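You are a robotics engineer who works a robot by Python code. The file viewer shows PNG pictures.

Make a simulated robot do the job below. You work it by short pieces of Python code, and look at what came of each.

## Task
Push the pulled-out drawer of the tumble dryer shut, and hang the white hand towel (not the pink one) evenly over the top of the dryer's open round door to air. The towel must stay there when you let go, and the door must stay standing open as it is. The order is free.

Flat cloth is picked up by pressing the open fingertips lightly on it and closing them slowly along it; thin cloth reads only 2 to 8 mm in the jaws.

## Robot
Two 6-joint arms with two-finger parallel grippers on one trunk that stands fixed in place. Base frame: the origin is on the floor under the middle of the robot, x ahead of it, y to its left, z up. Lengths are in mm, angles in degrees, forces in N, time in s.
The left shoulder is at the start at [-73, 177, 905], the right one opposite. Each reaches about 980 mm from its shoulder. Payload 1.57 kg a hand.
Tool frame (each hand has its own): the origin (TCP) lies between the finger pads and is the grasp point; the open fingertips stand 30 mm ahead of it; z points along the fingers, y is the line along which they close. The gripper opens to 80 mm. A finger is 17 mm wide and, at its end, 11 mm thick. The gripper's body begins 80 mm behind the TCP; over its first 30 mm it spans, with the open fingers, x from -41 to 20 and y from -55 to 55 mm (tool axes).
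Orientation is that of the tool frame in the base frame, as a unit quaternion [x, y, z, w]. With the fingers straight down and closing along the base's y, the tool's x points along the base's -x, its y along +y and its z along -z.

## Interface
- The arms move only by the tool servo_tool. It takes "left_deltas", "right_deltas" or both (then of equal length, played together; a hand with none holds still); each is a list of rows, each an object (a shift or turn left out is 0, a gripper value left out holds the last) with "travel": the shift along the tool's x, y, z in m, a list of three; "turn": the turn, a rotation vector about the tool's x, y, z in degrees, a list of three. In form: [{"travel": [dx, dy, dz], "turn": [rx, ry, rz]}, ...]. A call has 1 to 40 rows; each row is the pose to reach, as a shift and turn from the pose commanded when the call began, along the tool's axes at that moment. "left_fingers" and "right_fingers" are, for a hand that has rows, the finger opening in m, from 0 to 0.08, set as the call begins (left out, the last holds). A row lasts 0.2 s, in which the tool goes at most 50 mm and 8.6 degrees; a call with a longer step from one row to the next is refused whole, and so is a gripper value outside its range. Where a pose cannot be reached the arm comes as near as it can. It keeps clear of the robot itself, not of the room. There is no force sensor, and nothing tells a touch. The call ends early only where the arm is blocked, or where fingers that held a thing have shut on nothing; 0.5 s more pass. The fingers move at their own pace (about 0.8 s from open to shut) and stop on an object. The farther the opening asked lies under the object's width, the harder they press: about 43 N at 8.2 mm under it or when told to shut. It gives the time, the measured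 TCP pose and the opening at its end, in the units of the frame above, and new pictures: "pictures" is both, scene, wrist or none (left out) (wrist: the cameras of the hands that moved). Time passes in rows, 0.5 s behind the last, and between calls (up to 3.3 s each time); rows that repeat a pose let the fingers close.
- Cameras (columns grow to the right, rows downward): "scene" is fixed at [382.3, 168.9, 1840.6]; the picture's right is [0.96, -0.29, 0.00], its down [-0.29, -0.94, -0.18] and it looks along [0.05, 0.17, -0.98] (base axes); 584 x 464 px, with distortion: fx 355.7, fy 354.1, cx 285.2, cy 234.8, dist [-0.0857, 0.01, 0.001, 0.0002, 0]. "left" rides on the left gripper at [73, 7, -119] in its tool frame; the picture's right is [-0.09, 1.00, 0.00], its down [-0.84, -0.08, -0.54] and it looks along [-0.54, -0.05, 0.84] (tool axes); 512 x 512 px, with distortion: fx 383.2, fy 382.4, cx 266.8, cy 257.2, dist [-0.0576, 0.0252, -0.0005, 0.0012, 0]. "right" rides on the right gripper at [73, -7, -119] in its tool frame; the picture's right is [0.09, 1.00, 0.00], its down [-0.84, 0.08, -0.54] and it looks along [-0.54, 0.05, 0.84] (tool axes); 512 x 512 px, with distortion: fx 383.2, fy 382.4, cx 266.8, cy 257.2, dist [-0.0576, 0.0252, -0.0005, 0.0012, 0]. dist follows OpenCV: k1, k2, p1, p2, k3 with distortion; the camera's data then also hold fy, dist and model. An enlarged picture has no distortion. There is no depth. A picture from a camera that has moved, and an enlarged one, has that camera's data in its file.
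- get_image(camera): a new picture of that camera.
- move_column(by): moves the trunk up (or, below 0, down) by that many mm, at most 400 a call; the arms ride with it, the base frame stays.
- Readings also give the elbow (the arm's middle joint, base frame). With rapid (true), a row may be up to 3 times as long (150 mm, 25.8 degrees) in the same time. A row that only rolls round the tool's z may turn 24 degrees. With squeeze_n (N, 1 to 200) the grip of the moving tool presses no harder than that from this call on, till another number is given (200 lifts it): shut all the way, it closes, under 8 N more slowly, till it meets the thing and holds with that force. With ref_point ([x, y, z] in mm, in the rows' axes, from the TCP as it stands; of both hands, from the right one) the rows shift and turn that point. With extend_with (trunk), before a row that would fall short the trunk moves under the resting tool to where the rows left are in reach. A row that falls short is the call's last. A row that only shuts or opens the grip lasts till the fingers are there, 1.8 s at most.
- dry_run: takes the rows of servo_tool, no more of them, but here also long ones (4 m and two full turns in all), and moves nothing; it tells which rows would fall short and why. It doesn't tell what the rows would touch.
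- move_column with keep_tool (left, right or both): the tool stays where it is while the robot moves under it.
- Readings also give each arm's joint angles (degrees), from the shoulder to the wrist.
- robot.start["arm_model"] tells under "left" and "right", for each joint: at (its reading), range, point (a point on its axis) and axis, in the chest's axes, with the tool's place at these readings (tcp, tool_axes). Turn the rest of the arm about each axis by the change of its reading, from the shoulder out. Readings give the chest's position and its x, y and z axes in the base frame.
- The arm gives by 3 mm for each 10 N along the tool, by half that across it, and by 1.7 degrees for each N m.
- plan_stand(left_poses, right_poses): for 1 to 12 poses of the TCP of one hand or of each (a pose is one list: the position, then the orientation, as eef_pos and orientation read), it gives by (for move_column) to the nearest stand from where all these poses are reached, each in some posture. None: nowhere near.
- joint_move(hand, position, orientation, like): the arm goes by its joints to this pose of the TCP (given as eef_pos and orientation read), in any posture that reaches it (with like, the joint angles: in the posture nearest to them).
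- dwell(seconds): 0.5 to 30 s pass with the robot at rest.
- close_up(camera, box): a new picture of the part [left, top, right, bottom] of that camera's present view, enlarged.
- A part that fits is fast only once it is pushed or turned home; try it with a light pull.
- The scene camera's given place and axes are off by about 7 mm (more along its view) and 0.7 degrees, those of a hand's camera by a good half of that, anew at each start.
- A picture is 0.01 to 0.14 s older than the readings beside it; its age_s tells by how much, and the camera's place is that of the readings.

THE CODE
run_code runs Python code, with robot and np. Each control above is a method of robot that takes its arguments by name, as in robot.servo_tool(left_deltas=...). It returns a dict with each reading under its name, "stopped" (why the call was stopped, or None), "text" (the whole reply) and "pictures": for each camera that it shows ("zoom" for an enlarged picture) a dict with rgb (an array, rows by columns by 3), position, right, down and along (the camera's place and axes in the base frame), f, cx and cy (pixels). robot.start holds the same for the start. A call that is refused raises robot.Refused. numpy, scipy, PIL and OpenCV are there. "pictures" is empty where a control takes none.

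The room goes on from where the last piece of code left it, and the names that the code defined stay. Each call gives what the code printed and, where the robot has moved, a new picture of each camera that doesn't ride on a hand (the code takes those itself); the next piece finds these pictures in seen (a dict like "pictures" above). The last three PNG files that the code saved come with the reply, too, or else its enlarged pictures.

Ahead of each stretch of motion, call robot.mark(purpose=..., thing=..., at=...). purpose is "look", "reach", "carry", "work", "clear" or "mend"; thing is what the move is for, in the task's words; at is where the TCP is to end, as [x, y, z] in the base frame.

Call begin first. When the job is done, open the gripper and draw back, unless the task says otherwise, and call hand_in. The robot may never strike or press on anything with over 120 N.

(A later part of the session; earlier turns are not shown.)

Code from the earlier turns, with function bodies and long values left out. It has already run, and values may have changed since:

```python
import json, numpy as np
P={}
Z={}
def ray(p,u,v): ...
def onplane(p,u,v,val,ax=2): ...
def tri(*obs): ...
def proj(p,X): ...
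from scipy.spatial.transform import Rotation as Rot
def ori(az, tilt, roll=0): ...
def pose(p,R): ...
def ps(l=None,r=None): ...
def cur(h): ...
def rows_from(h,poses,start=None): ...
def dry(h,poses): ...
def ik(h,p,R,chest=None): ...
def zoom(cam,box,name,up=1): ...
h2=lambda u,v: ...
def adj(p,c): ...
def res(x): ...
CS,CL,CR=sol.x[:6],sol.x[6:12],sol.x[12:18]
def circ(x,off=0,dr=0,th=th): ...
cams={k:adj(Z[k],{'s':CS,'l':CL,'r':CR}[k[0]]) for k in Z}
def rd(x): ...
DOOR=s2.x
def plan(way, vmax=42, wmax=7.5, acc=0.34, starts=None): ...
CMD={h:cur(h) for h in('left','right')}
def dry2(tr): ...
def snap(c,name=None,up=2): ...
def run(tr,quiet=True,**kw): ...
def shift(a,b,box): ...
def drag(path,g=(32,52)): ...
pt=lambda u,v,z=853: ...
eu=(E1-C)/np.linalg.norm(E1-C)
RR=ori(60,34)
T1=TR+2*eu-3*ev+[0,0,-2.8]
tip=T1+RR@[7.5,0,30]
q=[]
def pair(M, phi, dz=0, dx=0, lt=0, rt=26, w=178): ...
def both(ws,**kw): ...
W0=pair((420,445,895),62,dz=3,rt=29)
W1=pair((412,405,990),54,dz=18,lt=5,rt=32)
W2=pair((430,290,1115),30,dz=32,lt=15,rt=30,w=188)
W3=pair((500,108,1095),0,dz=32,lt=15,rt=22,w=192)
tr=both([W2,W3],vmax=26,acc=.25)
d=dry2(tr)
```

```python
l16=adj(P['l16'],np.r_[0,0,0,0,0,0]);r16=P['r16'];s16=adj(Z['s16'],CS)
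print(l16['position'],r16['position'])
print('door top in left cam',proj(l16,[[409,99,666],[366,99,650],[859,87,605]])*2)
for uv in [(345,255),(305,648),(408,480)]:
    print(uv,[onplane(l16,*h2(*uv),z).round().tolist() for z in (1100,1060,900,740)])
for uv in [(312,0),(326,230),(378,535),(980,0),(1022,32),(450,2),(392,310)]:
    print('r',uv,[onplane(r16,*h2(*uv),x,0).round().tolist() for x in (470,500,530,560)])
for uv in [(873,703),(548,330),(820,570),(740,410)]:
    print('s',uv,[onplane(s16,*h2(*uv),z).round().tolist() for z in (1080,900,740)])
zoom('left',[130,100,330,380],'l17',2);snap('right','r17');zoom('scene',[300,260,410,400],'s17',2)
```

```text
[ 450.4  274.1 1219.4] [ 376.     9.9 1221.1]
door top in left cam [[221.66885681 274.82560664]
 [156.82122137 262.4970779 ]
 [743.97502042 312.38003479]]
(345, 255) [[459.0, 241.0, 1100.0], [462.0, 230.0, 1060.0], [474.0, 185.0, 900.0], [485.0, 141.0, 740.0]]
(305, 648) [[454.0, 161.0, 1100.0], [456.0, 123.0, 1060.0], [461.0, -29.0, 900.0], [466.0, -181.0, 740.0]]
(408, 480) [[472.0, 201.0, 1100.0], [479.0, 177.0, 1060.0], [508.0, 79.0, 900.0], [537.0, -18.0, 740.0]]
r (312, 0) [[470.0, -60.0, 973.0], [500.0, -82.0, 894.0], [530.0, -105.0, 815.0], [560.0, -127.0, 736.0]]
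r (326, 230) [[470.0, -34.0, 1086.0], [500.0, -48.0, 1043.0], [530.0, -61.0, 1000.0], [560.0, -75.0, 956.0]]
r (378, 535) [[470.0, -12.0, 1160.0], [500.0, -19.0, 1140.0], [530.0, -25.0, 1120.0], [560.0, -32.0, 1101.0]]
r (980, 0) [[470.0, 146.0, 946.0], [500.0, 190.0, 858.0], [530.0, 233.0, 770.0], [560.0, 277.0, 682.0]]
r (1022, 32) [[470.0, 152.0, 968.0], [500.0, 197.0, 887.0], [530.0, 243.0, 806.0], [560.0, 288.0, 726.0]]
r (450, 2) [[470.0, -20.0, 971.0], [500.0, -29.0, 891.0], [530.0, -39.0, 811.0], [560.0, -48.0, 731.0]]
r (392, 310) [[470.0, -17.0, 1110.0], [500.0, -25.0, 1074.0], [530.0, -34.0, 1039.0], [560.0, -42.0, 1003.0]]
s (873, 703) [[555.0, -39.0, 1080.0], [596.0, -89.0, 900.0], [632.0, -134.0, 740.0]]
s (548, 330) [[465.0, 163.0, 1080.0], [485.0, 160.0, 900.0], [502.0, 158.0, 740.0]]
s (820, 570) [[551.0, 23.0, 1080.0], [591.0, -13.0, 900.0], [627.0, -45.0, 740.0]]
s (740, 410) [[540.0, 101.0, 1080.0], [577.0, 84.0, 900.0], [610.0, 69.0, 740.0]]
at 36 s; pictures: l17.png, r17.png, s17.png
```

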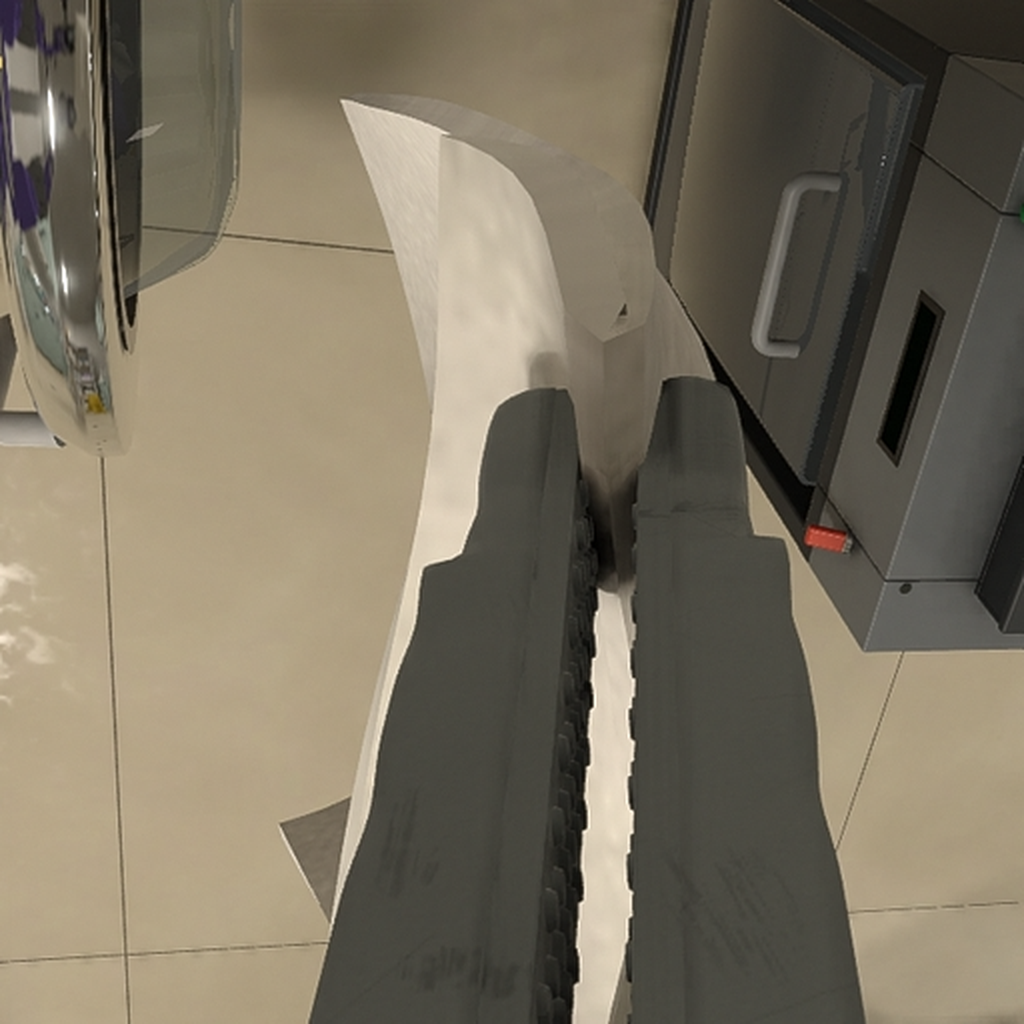

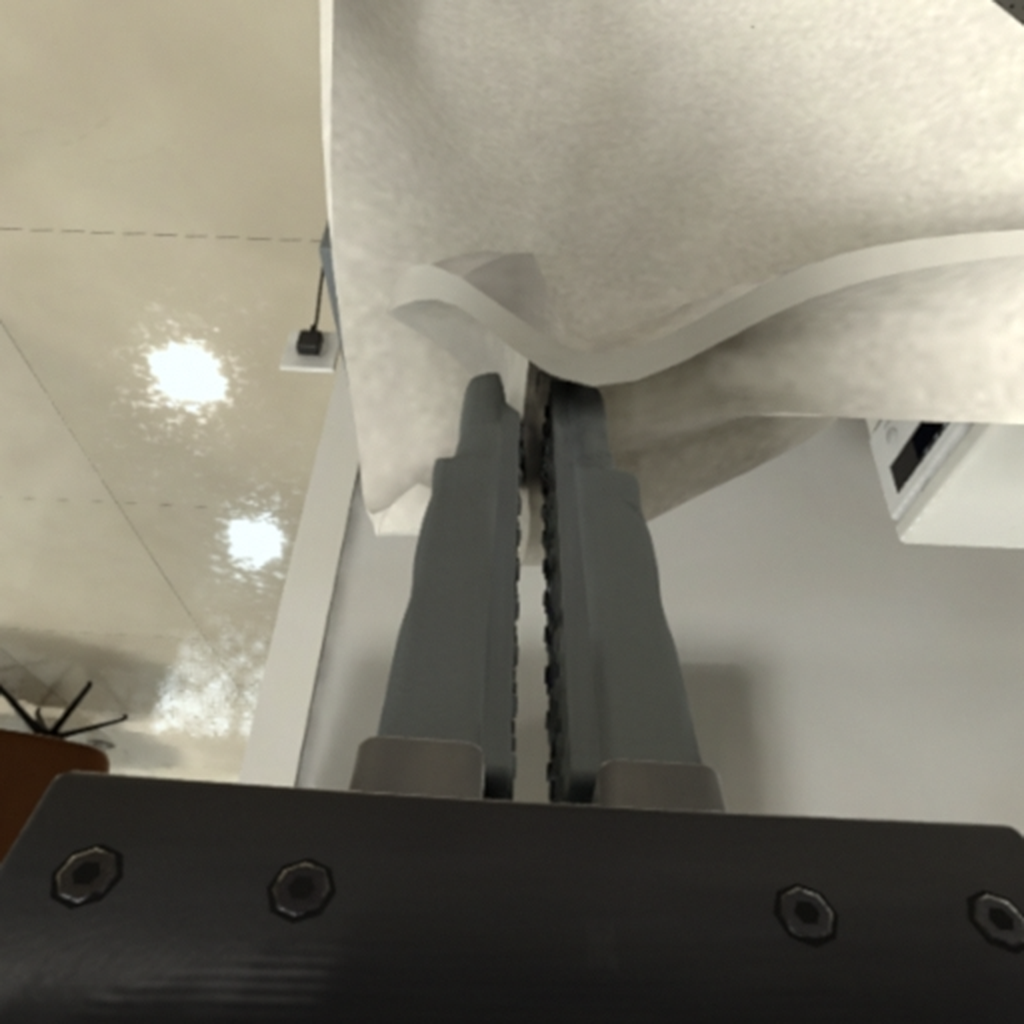

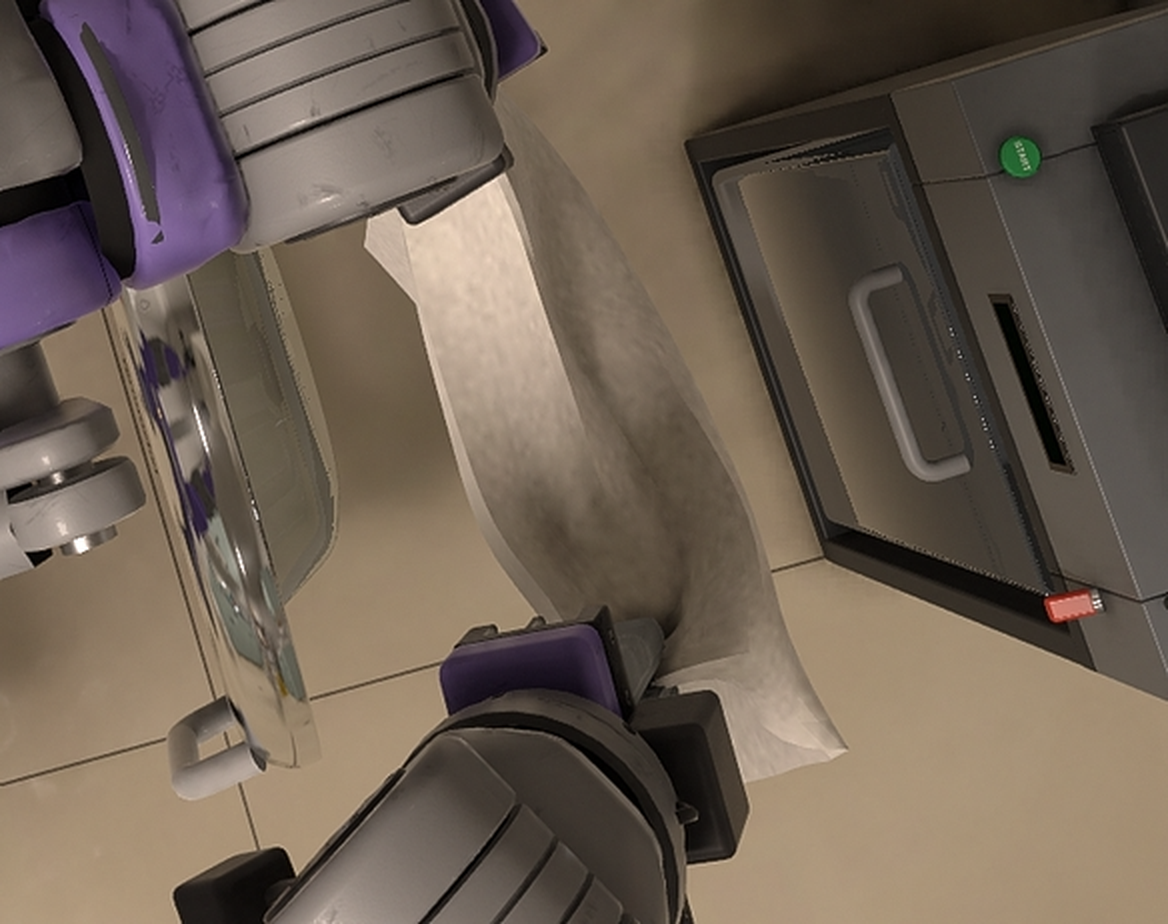

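```python
s17=adj(Z['s17'],CS);l17=Z['l17'];r17=P['r17']
print('A',tri((l17,*h2(342,99)),(s17,*h2(364,247))))
print('A rays',[(onplane(l17,*h2(342,99),z).round().tolist(),onplane(s17,*h2(364,247),z).round().tolist()) for z in (820,780,740,700)])
print('B?',[onplane(l17,*h2(280,824),z).round().tolist() for z in (1000,900,850,800,770,740)])
print('D',[onplane(l17,*h2(441,135),z).round().tolist() for z in (1080,1060,1040)])
print('knee',tri((r17,*h2(378,533)),(s17,*h2(846,750))))
for X in [(464,-115,810),(466,-170,750),(495,150,740)]: print(X,proj(s17,X)*2,proj(r17,X)*2)
zoom('right',[100,0,400,300],'r18',2);zoom('left',[100,60,400,420],'l18',2);zoom('scene',[290,340,400,430],'s18',2)
```

```text
A (array([491.8, 146.3, 749.2]), [0.3, 0.3])
A rays [([486.0, 166.0, 820.0], [484.0, 148.0, 820.0]), ([489.0, 155.0, 780.0], [488.0, 147.0, 780.0]), ([493.0, 144.0, 740.0], [492.0, 146.0, 740.0]), ([496.0, 133.0, 700.0], [496.0, 145.0, 700.0])]
B? [[464.0, 63.0, 1000.0], [471.0, -33.0, 900.0], [474.0, -81.0, 850.0], [477.0, -129.0, 800.0], [479.0, -158.0, 770.0], [481.0, -187.0, 740.0]]
D [[473.0, 234.0, 1080.0], [476.0, 228.0, 1060.0], [479.0, 222.0, 1040.0]]
knee (array([ 549.8,  -30.4, 1106.9]), [0.5, 0.5])
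(464, -115, 810) [[505.86905669 863.04107427]] [[ 257.85445932 -184.9201138 ]]
(466, -170, 750) [[527.29320921 952.13483316]] [[ 172.33410814 -220.63385249]]
(495, 150, 740) [[366.16844458 236.93708949]] [[ 833.03694755 -112.59696733]]
at 36 s; pictures: r18.png, l18.png, s18.png
```

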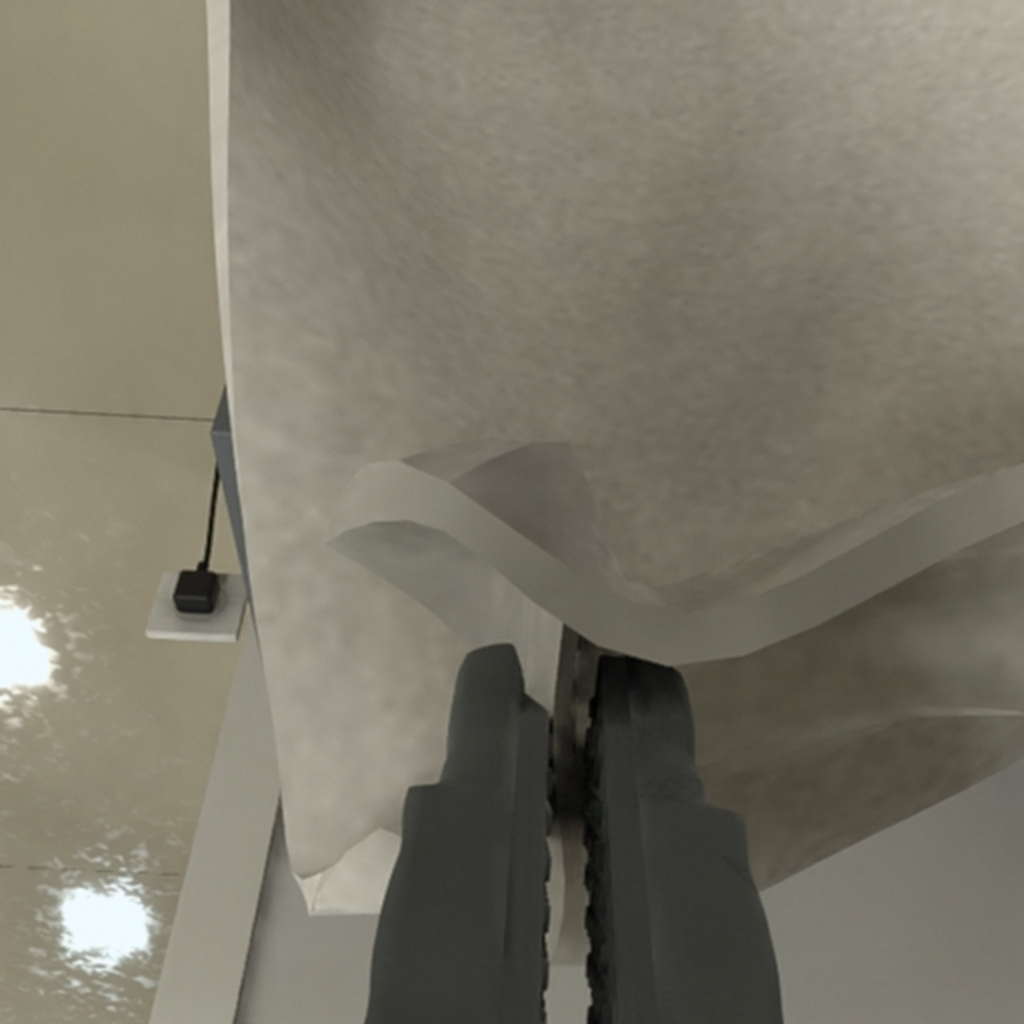

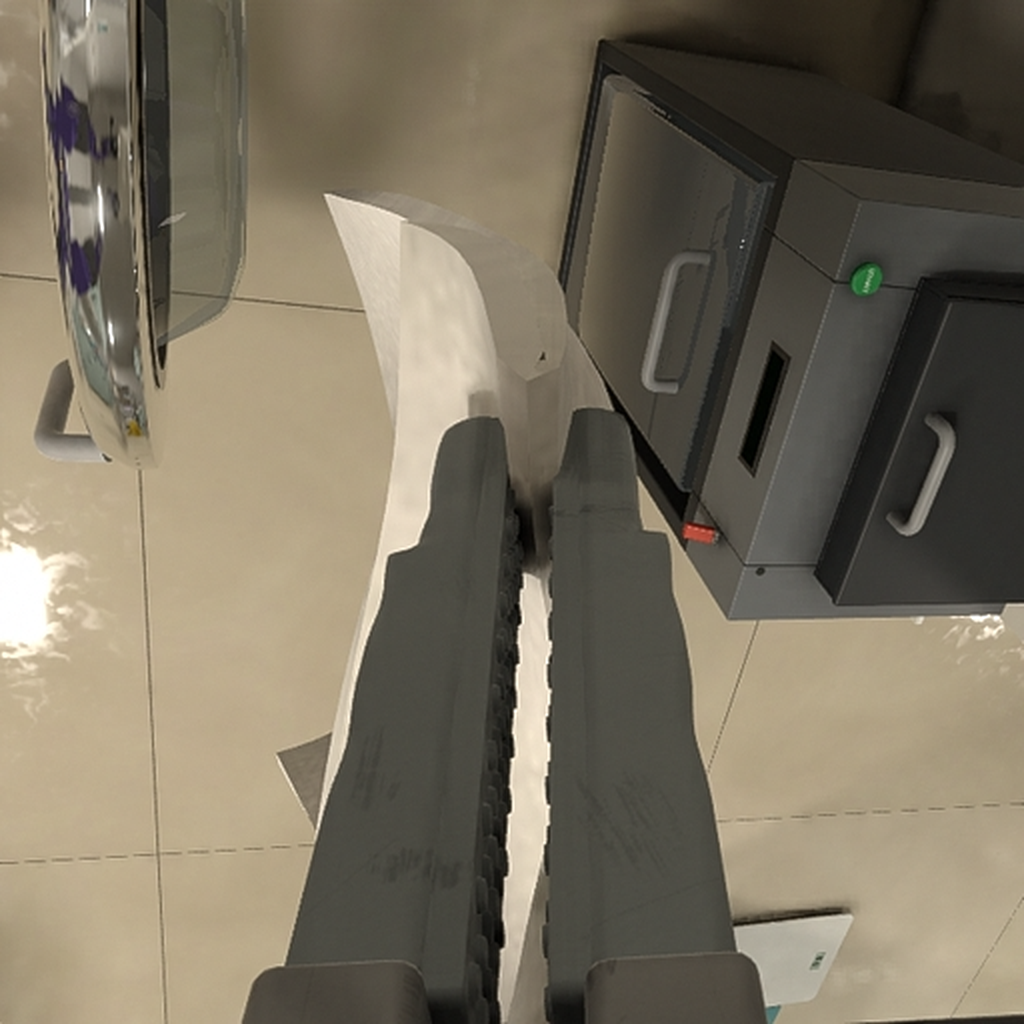

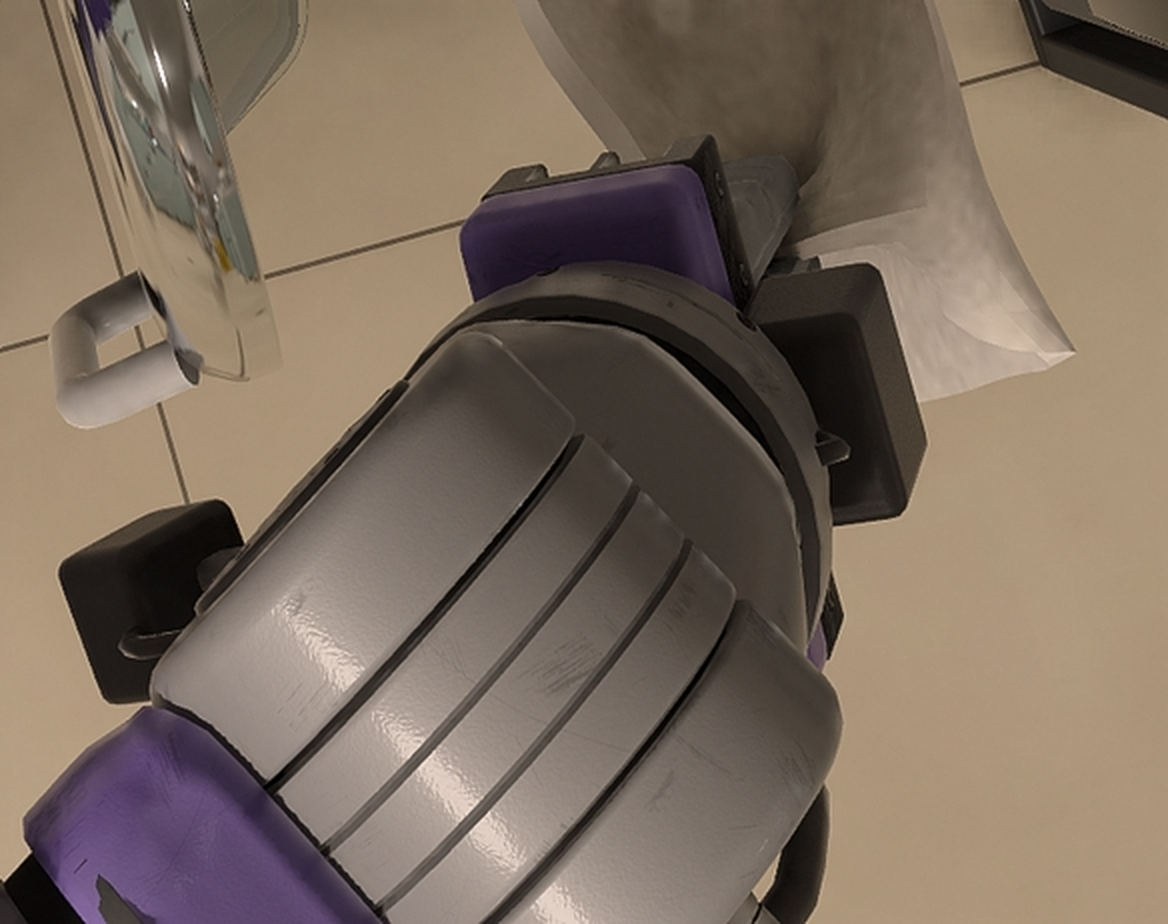

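```python
def tips(l,r,lt,rt):
    Rl=Rot.from_rotvec([0,-lt,0],degrees=True).as_matrix()@ori(-78,0);Rr_=ori(-3,rt)
    return (np.array(l,float)-30*Rl[:,2],Rl),(np.array(r,float)-30*Rr_[:,2],Rr_)
for l,r_,lt,rt in [((308,215,552),(287,25,560),15,26),((308,215,552),(287,25,560),0,10),((295,215,575),(275,25,585),0,5),((345,215,775),(320,25,775),15,22),((275,215,660),(245,25,670),15,22)]:
    w=tips(l,r_,lt,rt);print(ik('left',*w[0])['j'],ik('right',*w[1])['j'],ps([pose(*w[0])],[pose(*w[1])]),dry2({'left':[w[0]],'right':[w[1]]}))
```

```text
[6.6, 39.3, 177.1, 3.2, 64.5, -85.3] [-37.7, 44.4, 180.2, -25.5, 62.7, 47.1] by: -100.0 left hand would fall short: row 1 (row 1: joint 3 at its end (1 is at the shoulder); short by 40.0 mm and 0.0 degrees; the last pose is in reach with the trunk moved by -50.0 mm; with extend_with the robot looks for a place from which the rows are in reach)
right hand would fall short: row 1 (row 1: joint 3 at its end (1 is at the shoulder); short by 58.0 mm and 0.0 degrees; the last pose is in reach with the trunk moved by -100.0 mm; with extend_with the robot looks for a place from which the rows are in reach)
[5.5, 37.0, 163.8, 1.1, 79.4, -83.6] [-31.7, 38.2, 166.3, -11.7, 72.8, 36.6] by: 0.0 every row is in reach
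[5.8, 31.9, 162.2, 1.1, 79.4, -83.9] [-31.3, 32.5, 160.5, -8.5, 76.8, 35.3] by: 0.0 every row is in reach
[6.7, -7.0, 121.5, 3.2, 64.5, -85.4] [-36.9, -2.0, 126.2, -22.0, 65.2, 44.9] by: 0.0 every row is in reach
[7.8, 8.9, 156.1, 3.7, 64.6, -86.6] [-43.0, 14.2, 158.1, -24.5, 67.6, 51.1] by: 0.0 every row is in reach
at 36 s; pictures: scene
```

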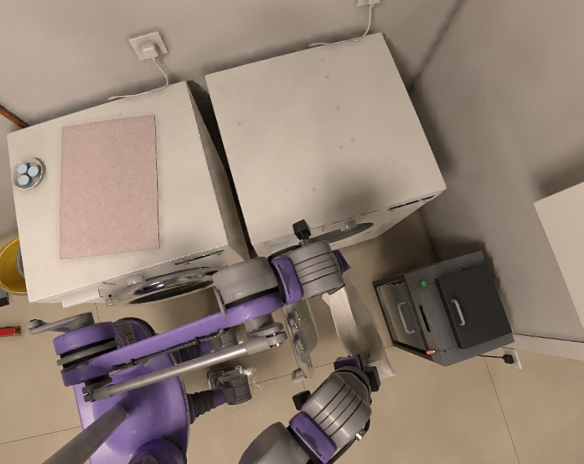

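```python
Pa=tips((502,213,990),(498,23,987),15,22)
P1=tips((492,215,818),(482,25,813),15,22)
tr=both([Pa,P1],vmax=28,acc=.25);d=dry2(tr);print(d,len(tr['left']))
if 'every row' in d:
    robot.mark(purpose='carry',thing='white hand towel',at=P1[0][0].round().tolist())
    r=run(tr)
    snap('right','r19');snap('left','l19');zoom('scene',[240,230,420,410],'s19',2)
```

```text
every row is in reach 14
t 39.7 left [484.5 215.5 848.3] err [0.3 0.5 1.3] [0.16 0.23 0.05] grip 4.8 stopped None chest [-102.3, 0.3, 910.3]
t 39.7 right [472.5  24.1 840.1] err [ 1.7 -1.5 -0.7] [ 0.21 -0.04  0.12] grip 4.5 stopped None chest [-102.3, 0.3, 910.3]
at 41 s; pictures: scene, r19.png, l19.png, s19.png
```

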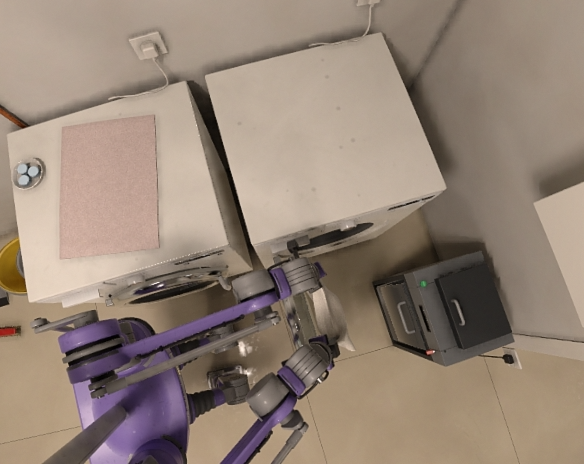

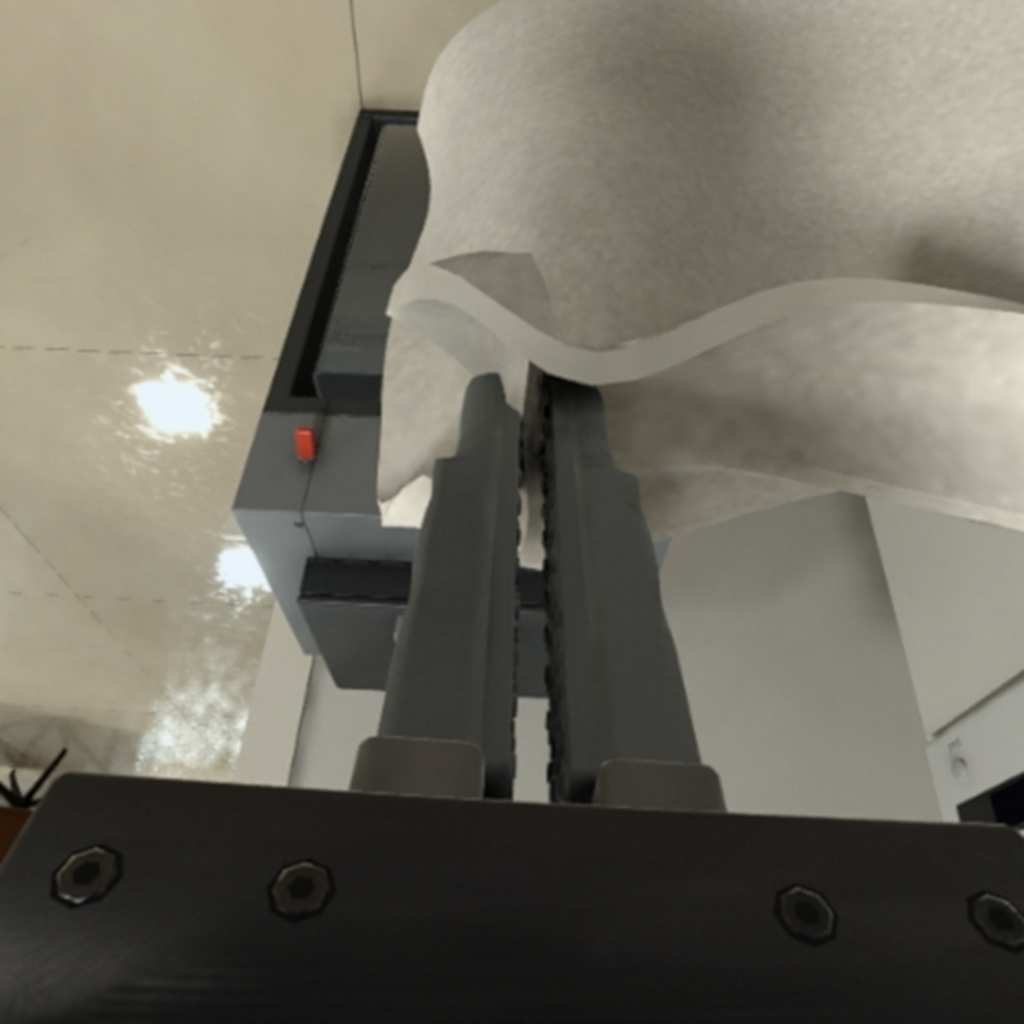

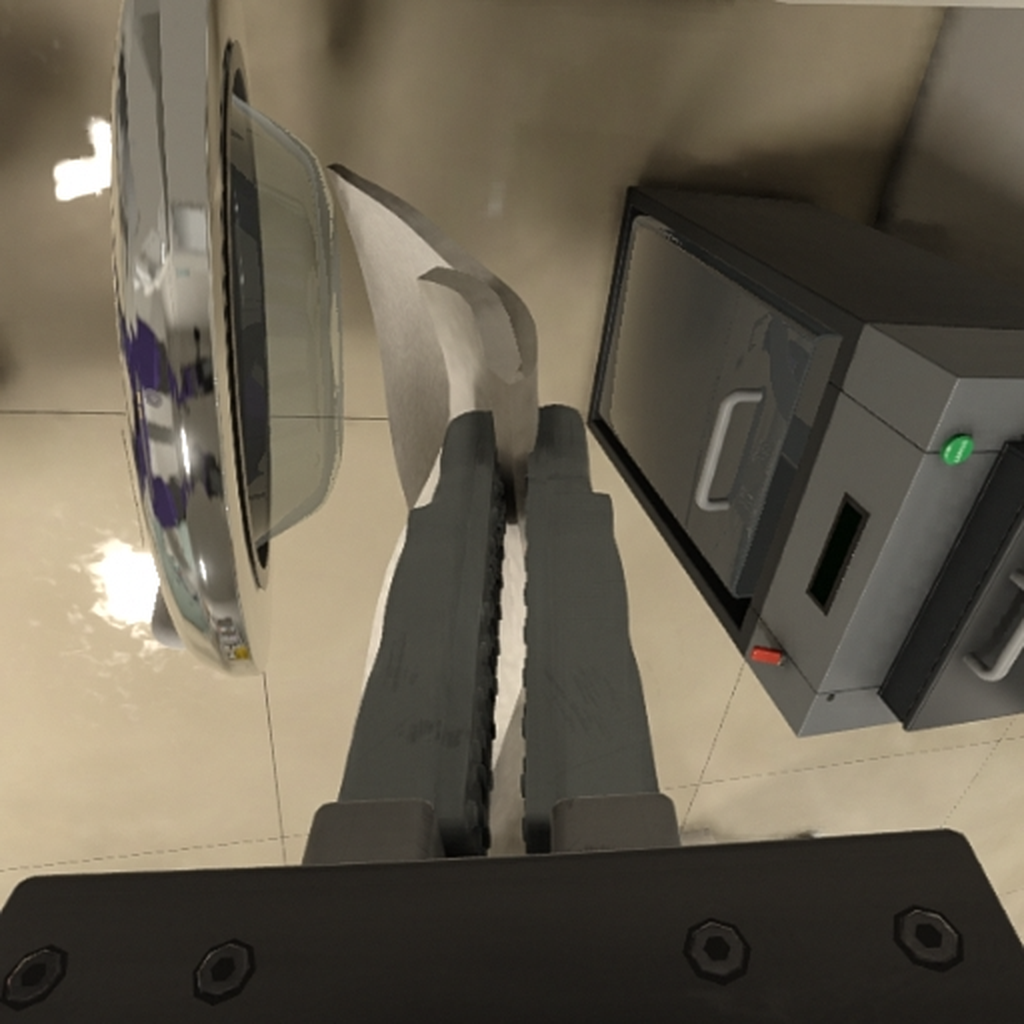

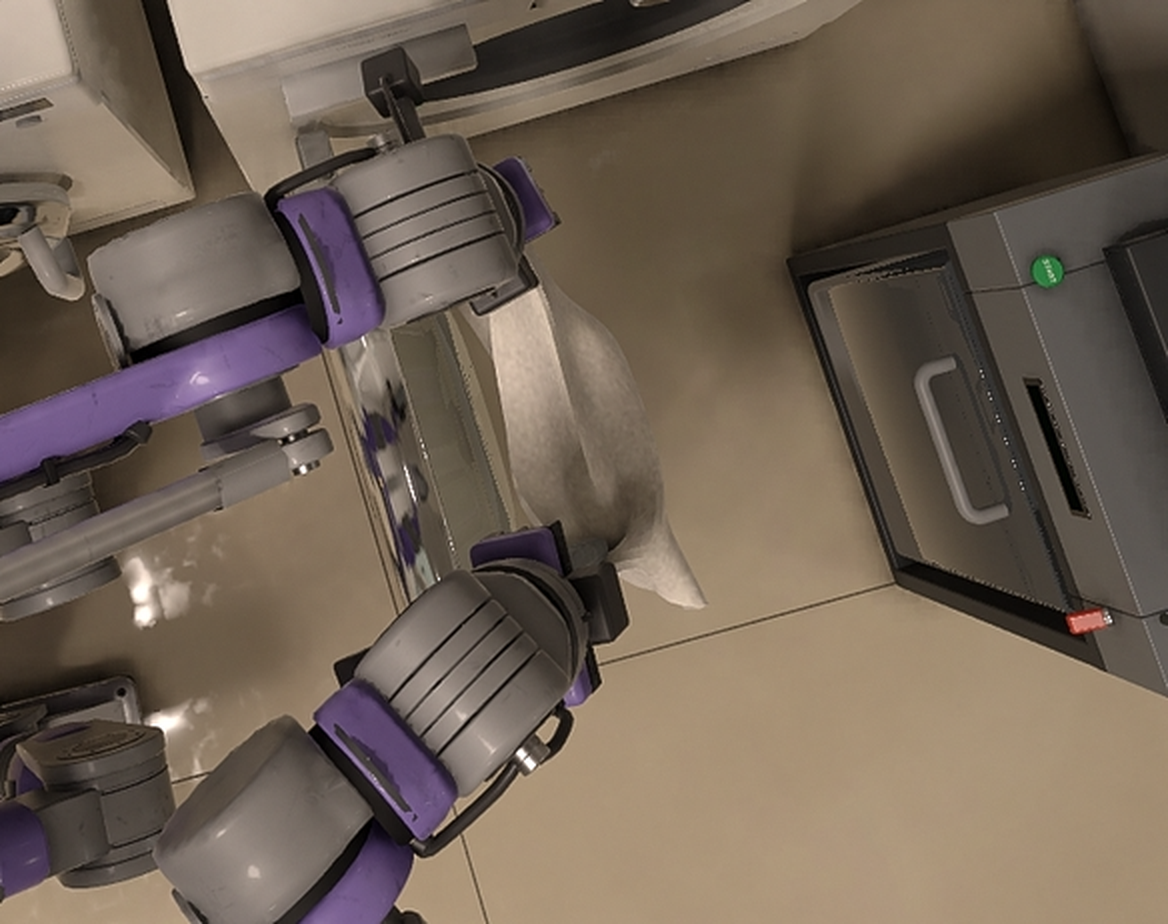

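```python
l19=P['l19'];r19=P['r19']
print('A',[onplane(l19,*h2(330,167),z).round().tolist() for z in (500,480,460)])
for uv in [(420,130),(430,190),(495,2),(382,524)]: print(uv,[onplane(r19,*h2(*uv),x,0).round().tolist() for x in (480,510,540)])
print('door edge px',proj(l19,circ(DOOR,th=np.radians([45,90,135]))).round()*2)
P2=tips((415,215,808),(392,25,804),15,22)
P3=tips((340,215,787),(306,25,785),15,22)
P4=tips((292,215,738),(252,25,738),14,22)
tr=both([P2,P3,P4],vmax=17,acc=.34);d=dry2(tr);print(d,len(tr['left']))
if 'every row' in d:
    robot.mark(purpose='carry',thing='white hand towel',at=P4[0][0].round().tolist())
    r=run(tr)
    snap('right','r20');snap('left','l20');zoom('scene',[220,240,400,410],'s20',2)
```

```text
A [[461.0, 212.0, 500.0], [462.0, 209.0, 480.0], [462.0, 206.0, 460.0]]
(420, 130) [[480.0, -15.0, 694.0], [510.0, -24.0, 637.0], [540.0, -33.0, 581.0]]
(430, 190) [[480.0, -8.0, 726.0], [510.0, -16.0, 678.0], [540.0, -23.0, 629.0]]
(495, 2) [[480.0, 2.0, 596.0], [510.0, -3.0, 515.0], [540.0, -8.0, 435.0]]
(382, 524) [[480.0, -4.0, 840.0], [510.0, -11.0, 819.0], [540.0, -18.0, 799.0]]
door edge px [[206.  76.]
 [226. 508.]
 [258. 668.]]
every row is in reach 17
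t 45.1 left [284.5 214.7 767.4] err [-0.2 -0.3  0.3] [ 0.01 -0.05 -0.06] grip 4.8 stopped None chest [-102.3, 0.4, 910.3]
t 45.1 right [241.8  24.7 765.5] err [ 1.  -0.9 -0.3] [ 0.32 -0.04  0.14] grip 4.7 stopped None chest [-102.3, 0.4, 910.3]
at 45 s; pictures: scene, r20.png, l20.png, s20.png
```

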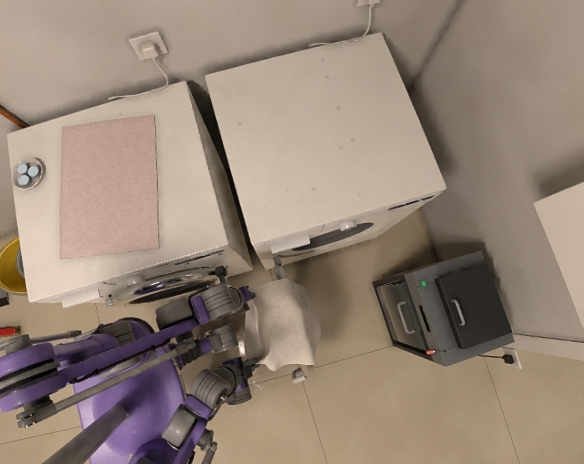

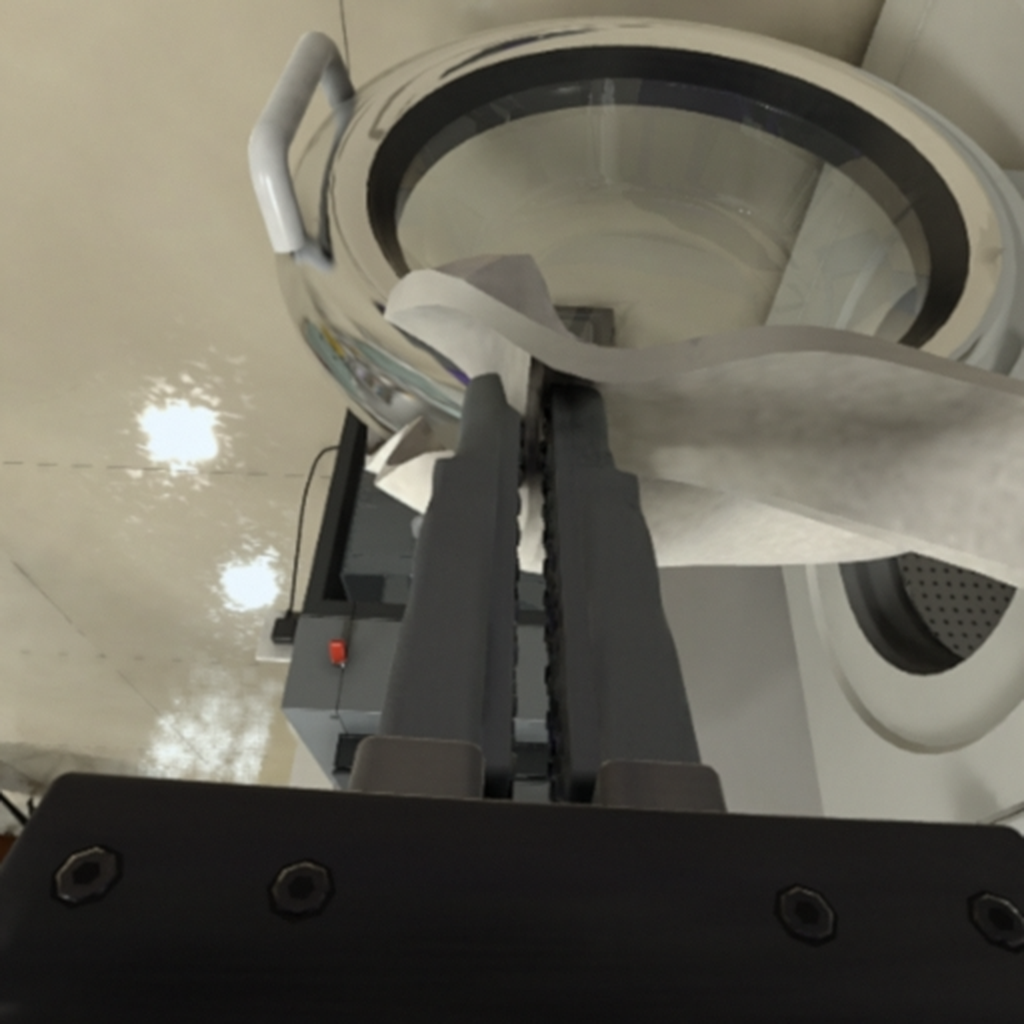

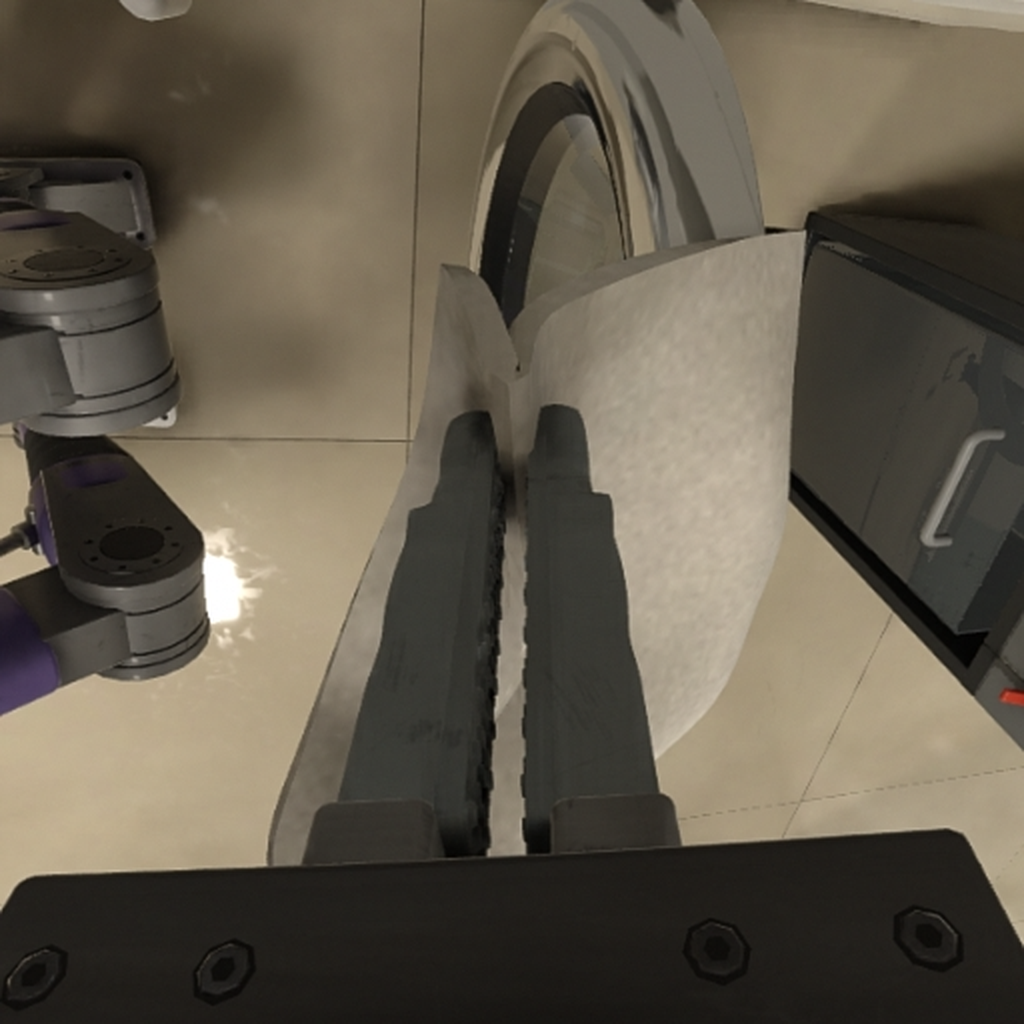

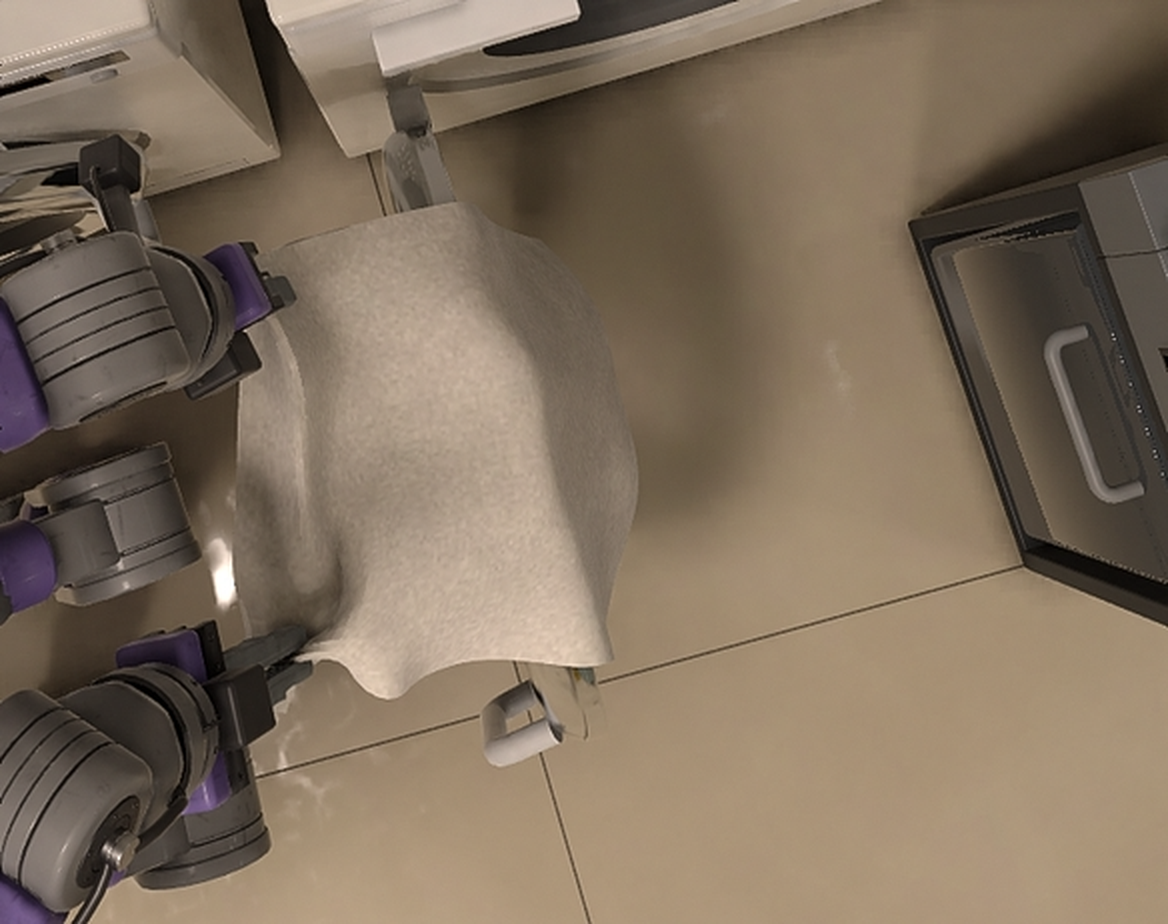

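```python
s20=adj(Z['s20'],CS);r20=P['r20']
print('door handle now',onplane(s20,*h2(500,766),490).round(1),'before',onplane(cams['s_b'],*h2(55,464),490).round(1))
print('towel sides',onplane(s20,*h2(465,203),640).round(),onplane(s20,*h2(610,660),635).round())
for z in (560,530,500,470,440): print(z,(proj(r20,[[480,100,z],[470,200,z],[450,-40,z]])*2).round().tolist())
zoom('right',[170,50,490,250],'r21',2)
```

```text
door handle now [ 330.4 -121.7  490. ] before [ 328.9 -121.   490. ]
towel sides [414. 240. 640.] [418. -51. 635.]
560 [[657.0, 467.0], [829.0, 464.0], [417.0, 421.0]]
530 [[654.0, 429.0], [820.0, 426.0], [423.0, 383.0]]
500 [[651.0, 393.0], [811.0, 390.0], [429.0, 348.0]]
470 [[649.0, 361.0], [803.0, 357.0], [434.0, 315.0]]
440 [[646.0, 330.0], [795.0, 327.0], [439.0, 284.0]]
at 45 s; pictures: r21.png
```

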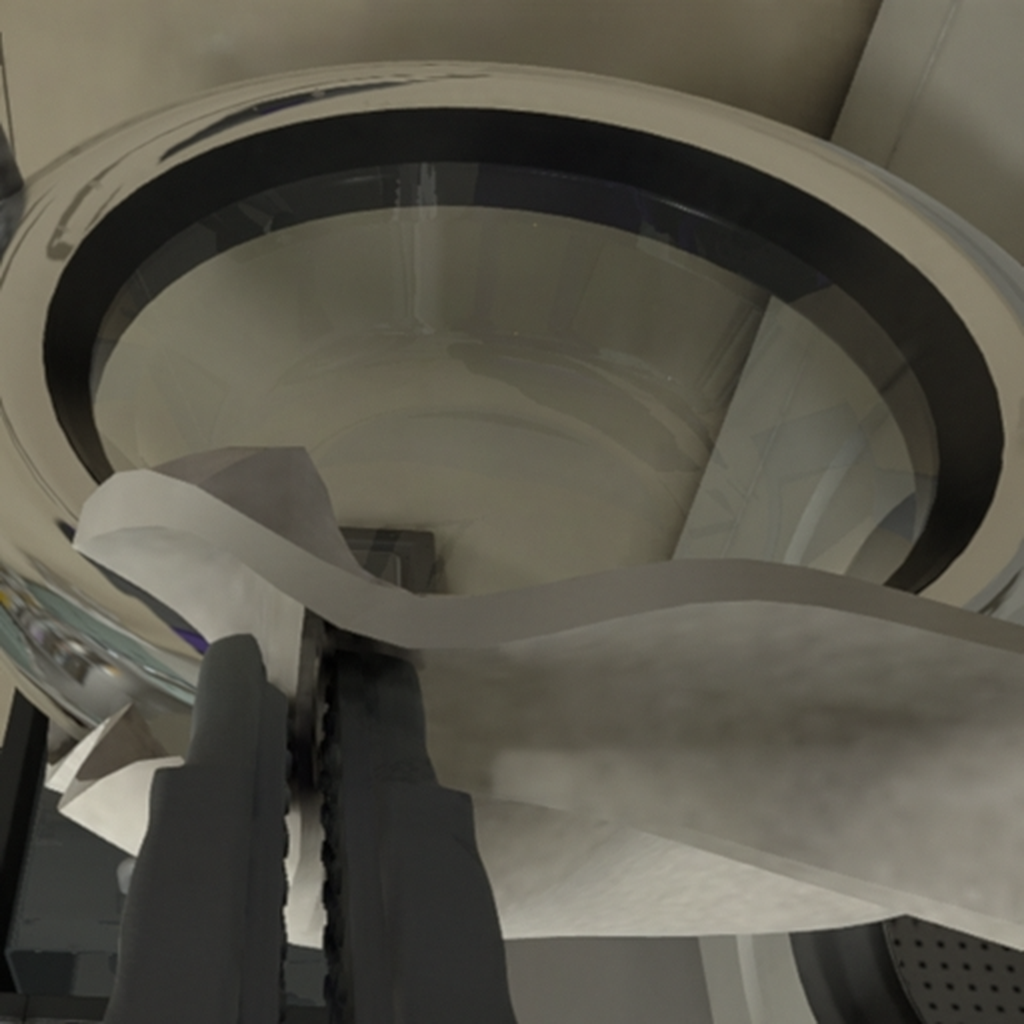

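```python
l20=P['l20']
F=tri((l20,*h2(805,232)),(s20,*h2(467,204)));print('left fold',F)
lp,lR=cur('left')
print('pleat apex',onplane(l20,*h2(518,378),755).round(),'tip',(lp+30*lR[:,2]).round())
for uv,y in [((530,320),243),((560,297),243),((650,262),242),((740,240),241),((805,232),240)]: print(onplane(l20,*h2(*uv),y,1).round())
print([onplane(s20,*h2(*uv),z).round().tolist() for uv,z in [((285,245),710),((370,218),680),((467,204),650),((500,228),580),((540,240),520),((590,300),520),((637,480),520),((610,610),520),((610,660),640),((500,660),680),((395,698),725)]])
zoom('scene',[262,270,342,375],'s21',2)
```

```text
left fold (array([415.3, 239. , 635.6]), [0.3, 0.3])
pleat apex [284. 234. 755.] tip [292. 215. 738.]
[286. 243. 751.]
[296. 243. 736.]
[329. 242. 702.]
[373. 241. 666.]
[411. 240. 642.]
[[303.0, 243.0, 710.0], [355.0, 246.0, 680.0], [415.0, 238.0, 650.0], [433.0, 221.0, 580.0], [460.0, 207.0, 520.0], [481.0, 158.0, 520.0], [475.0, 33.0, 520.0], [432.0, -42.0, 520.0], [418.0, -50.0, 640.0], [355.0, -24.0, 680.0], [294.0, -19.0, 725.0]]
at 45 s; pictures: s21.png
```

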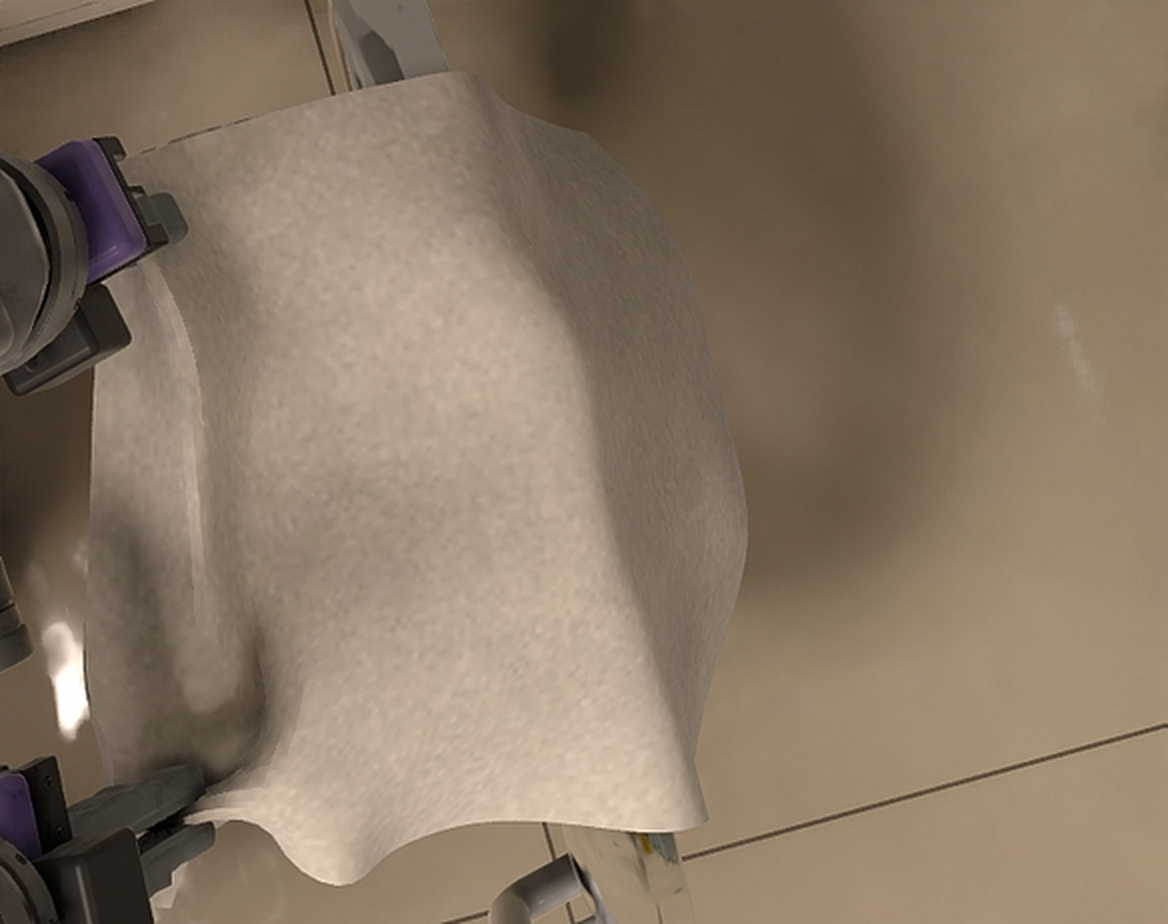

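```python
P5=tips((268,217,665),(231,27,665),9,17)
P6=tips((281,217,603),(250,27,600),3,11)
P7=tips((306,217,562),(283,27,558),0,6)
tr=both([P5,P6,P7],vmax=17,acc=.34);d=dry2(tr);print(d,len(tr['left']),ik('left',*P7[0]),ik('right',*P7[1]))
if 'every row' in d:
    robot.mark(purpose='carry',thing='white hand towel',at=P7[0][0].round().tolist())
    r=run(tr)
    snap('right','r22');snap('left','l22');zoom('scene',[220,240,400,410],'s22',2)
```

```text
every row is in reach 14 {'j': [5.9, 34.9, 162.5, 1.1, 79.4, -84.0], 'd': 292, 'elbow': [171.0, 197.0, 1145.0], 'w0': [208.0, 207.0, 830.0], 'wrist': [306.0, 217.0, 812.0]} {'j': [-30.9, 38.2, 164.2, -9.0, 75.9, 35.0], 'd': 301, 'elbow': [156.0, -67.0, 1136.0], 'w0': [173.0, -23.0, 823.0], 'wrist': [257.0, 28.0, 807.0]}
t 48.5 left [306.8 219.  591.8] err [ 0.8  2.  -0.2] [ 0.12 -0.39  0.02] grip 4.8 stopped None chest [-102.3, 0.3, 910.3]
t 48.5 right [281.9  25.5 588.4] err [ 2.  -1.7  0.6] [ 0.03 -0.08  0.13] grip 4.7 stopped None chest [-102.3, 0.3, 910.3]
at 49 s; pictures: scene, r22.png, l22.png, s22.png
```

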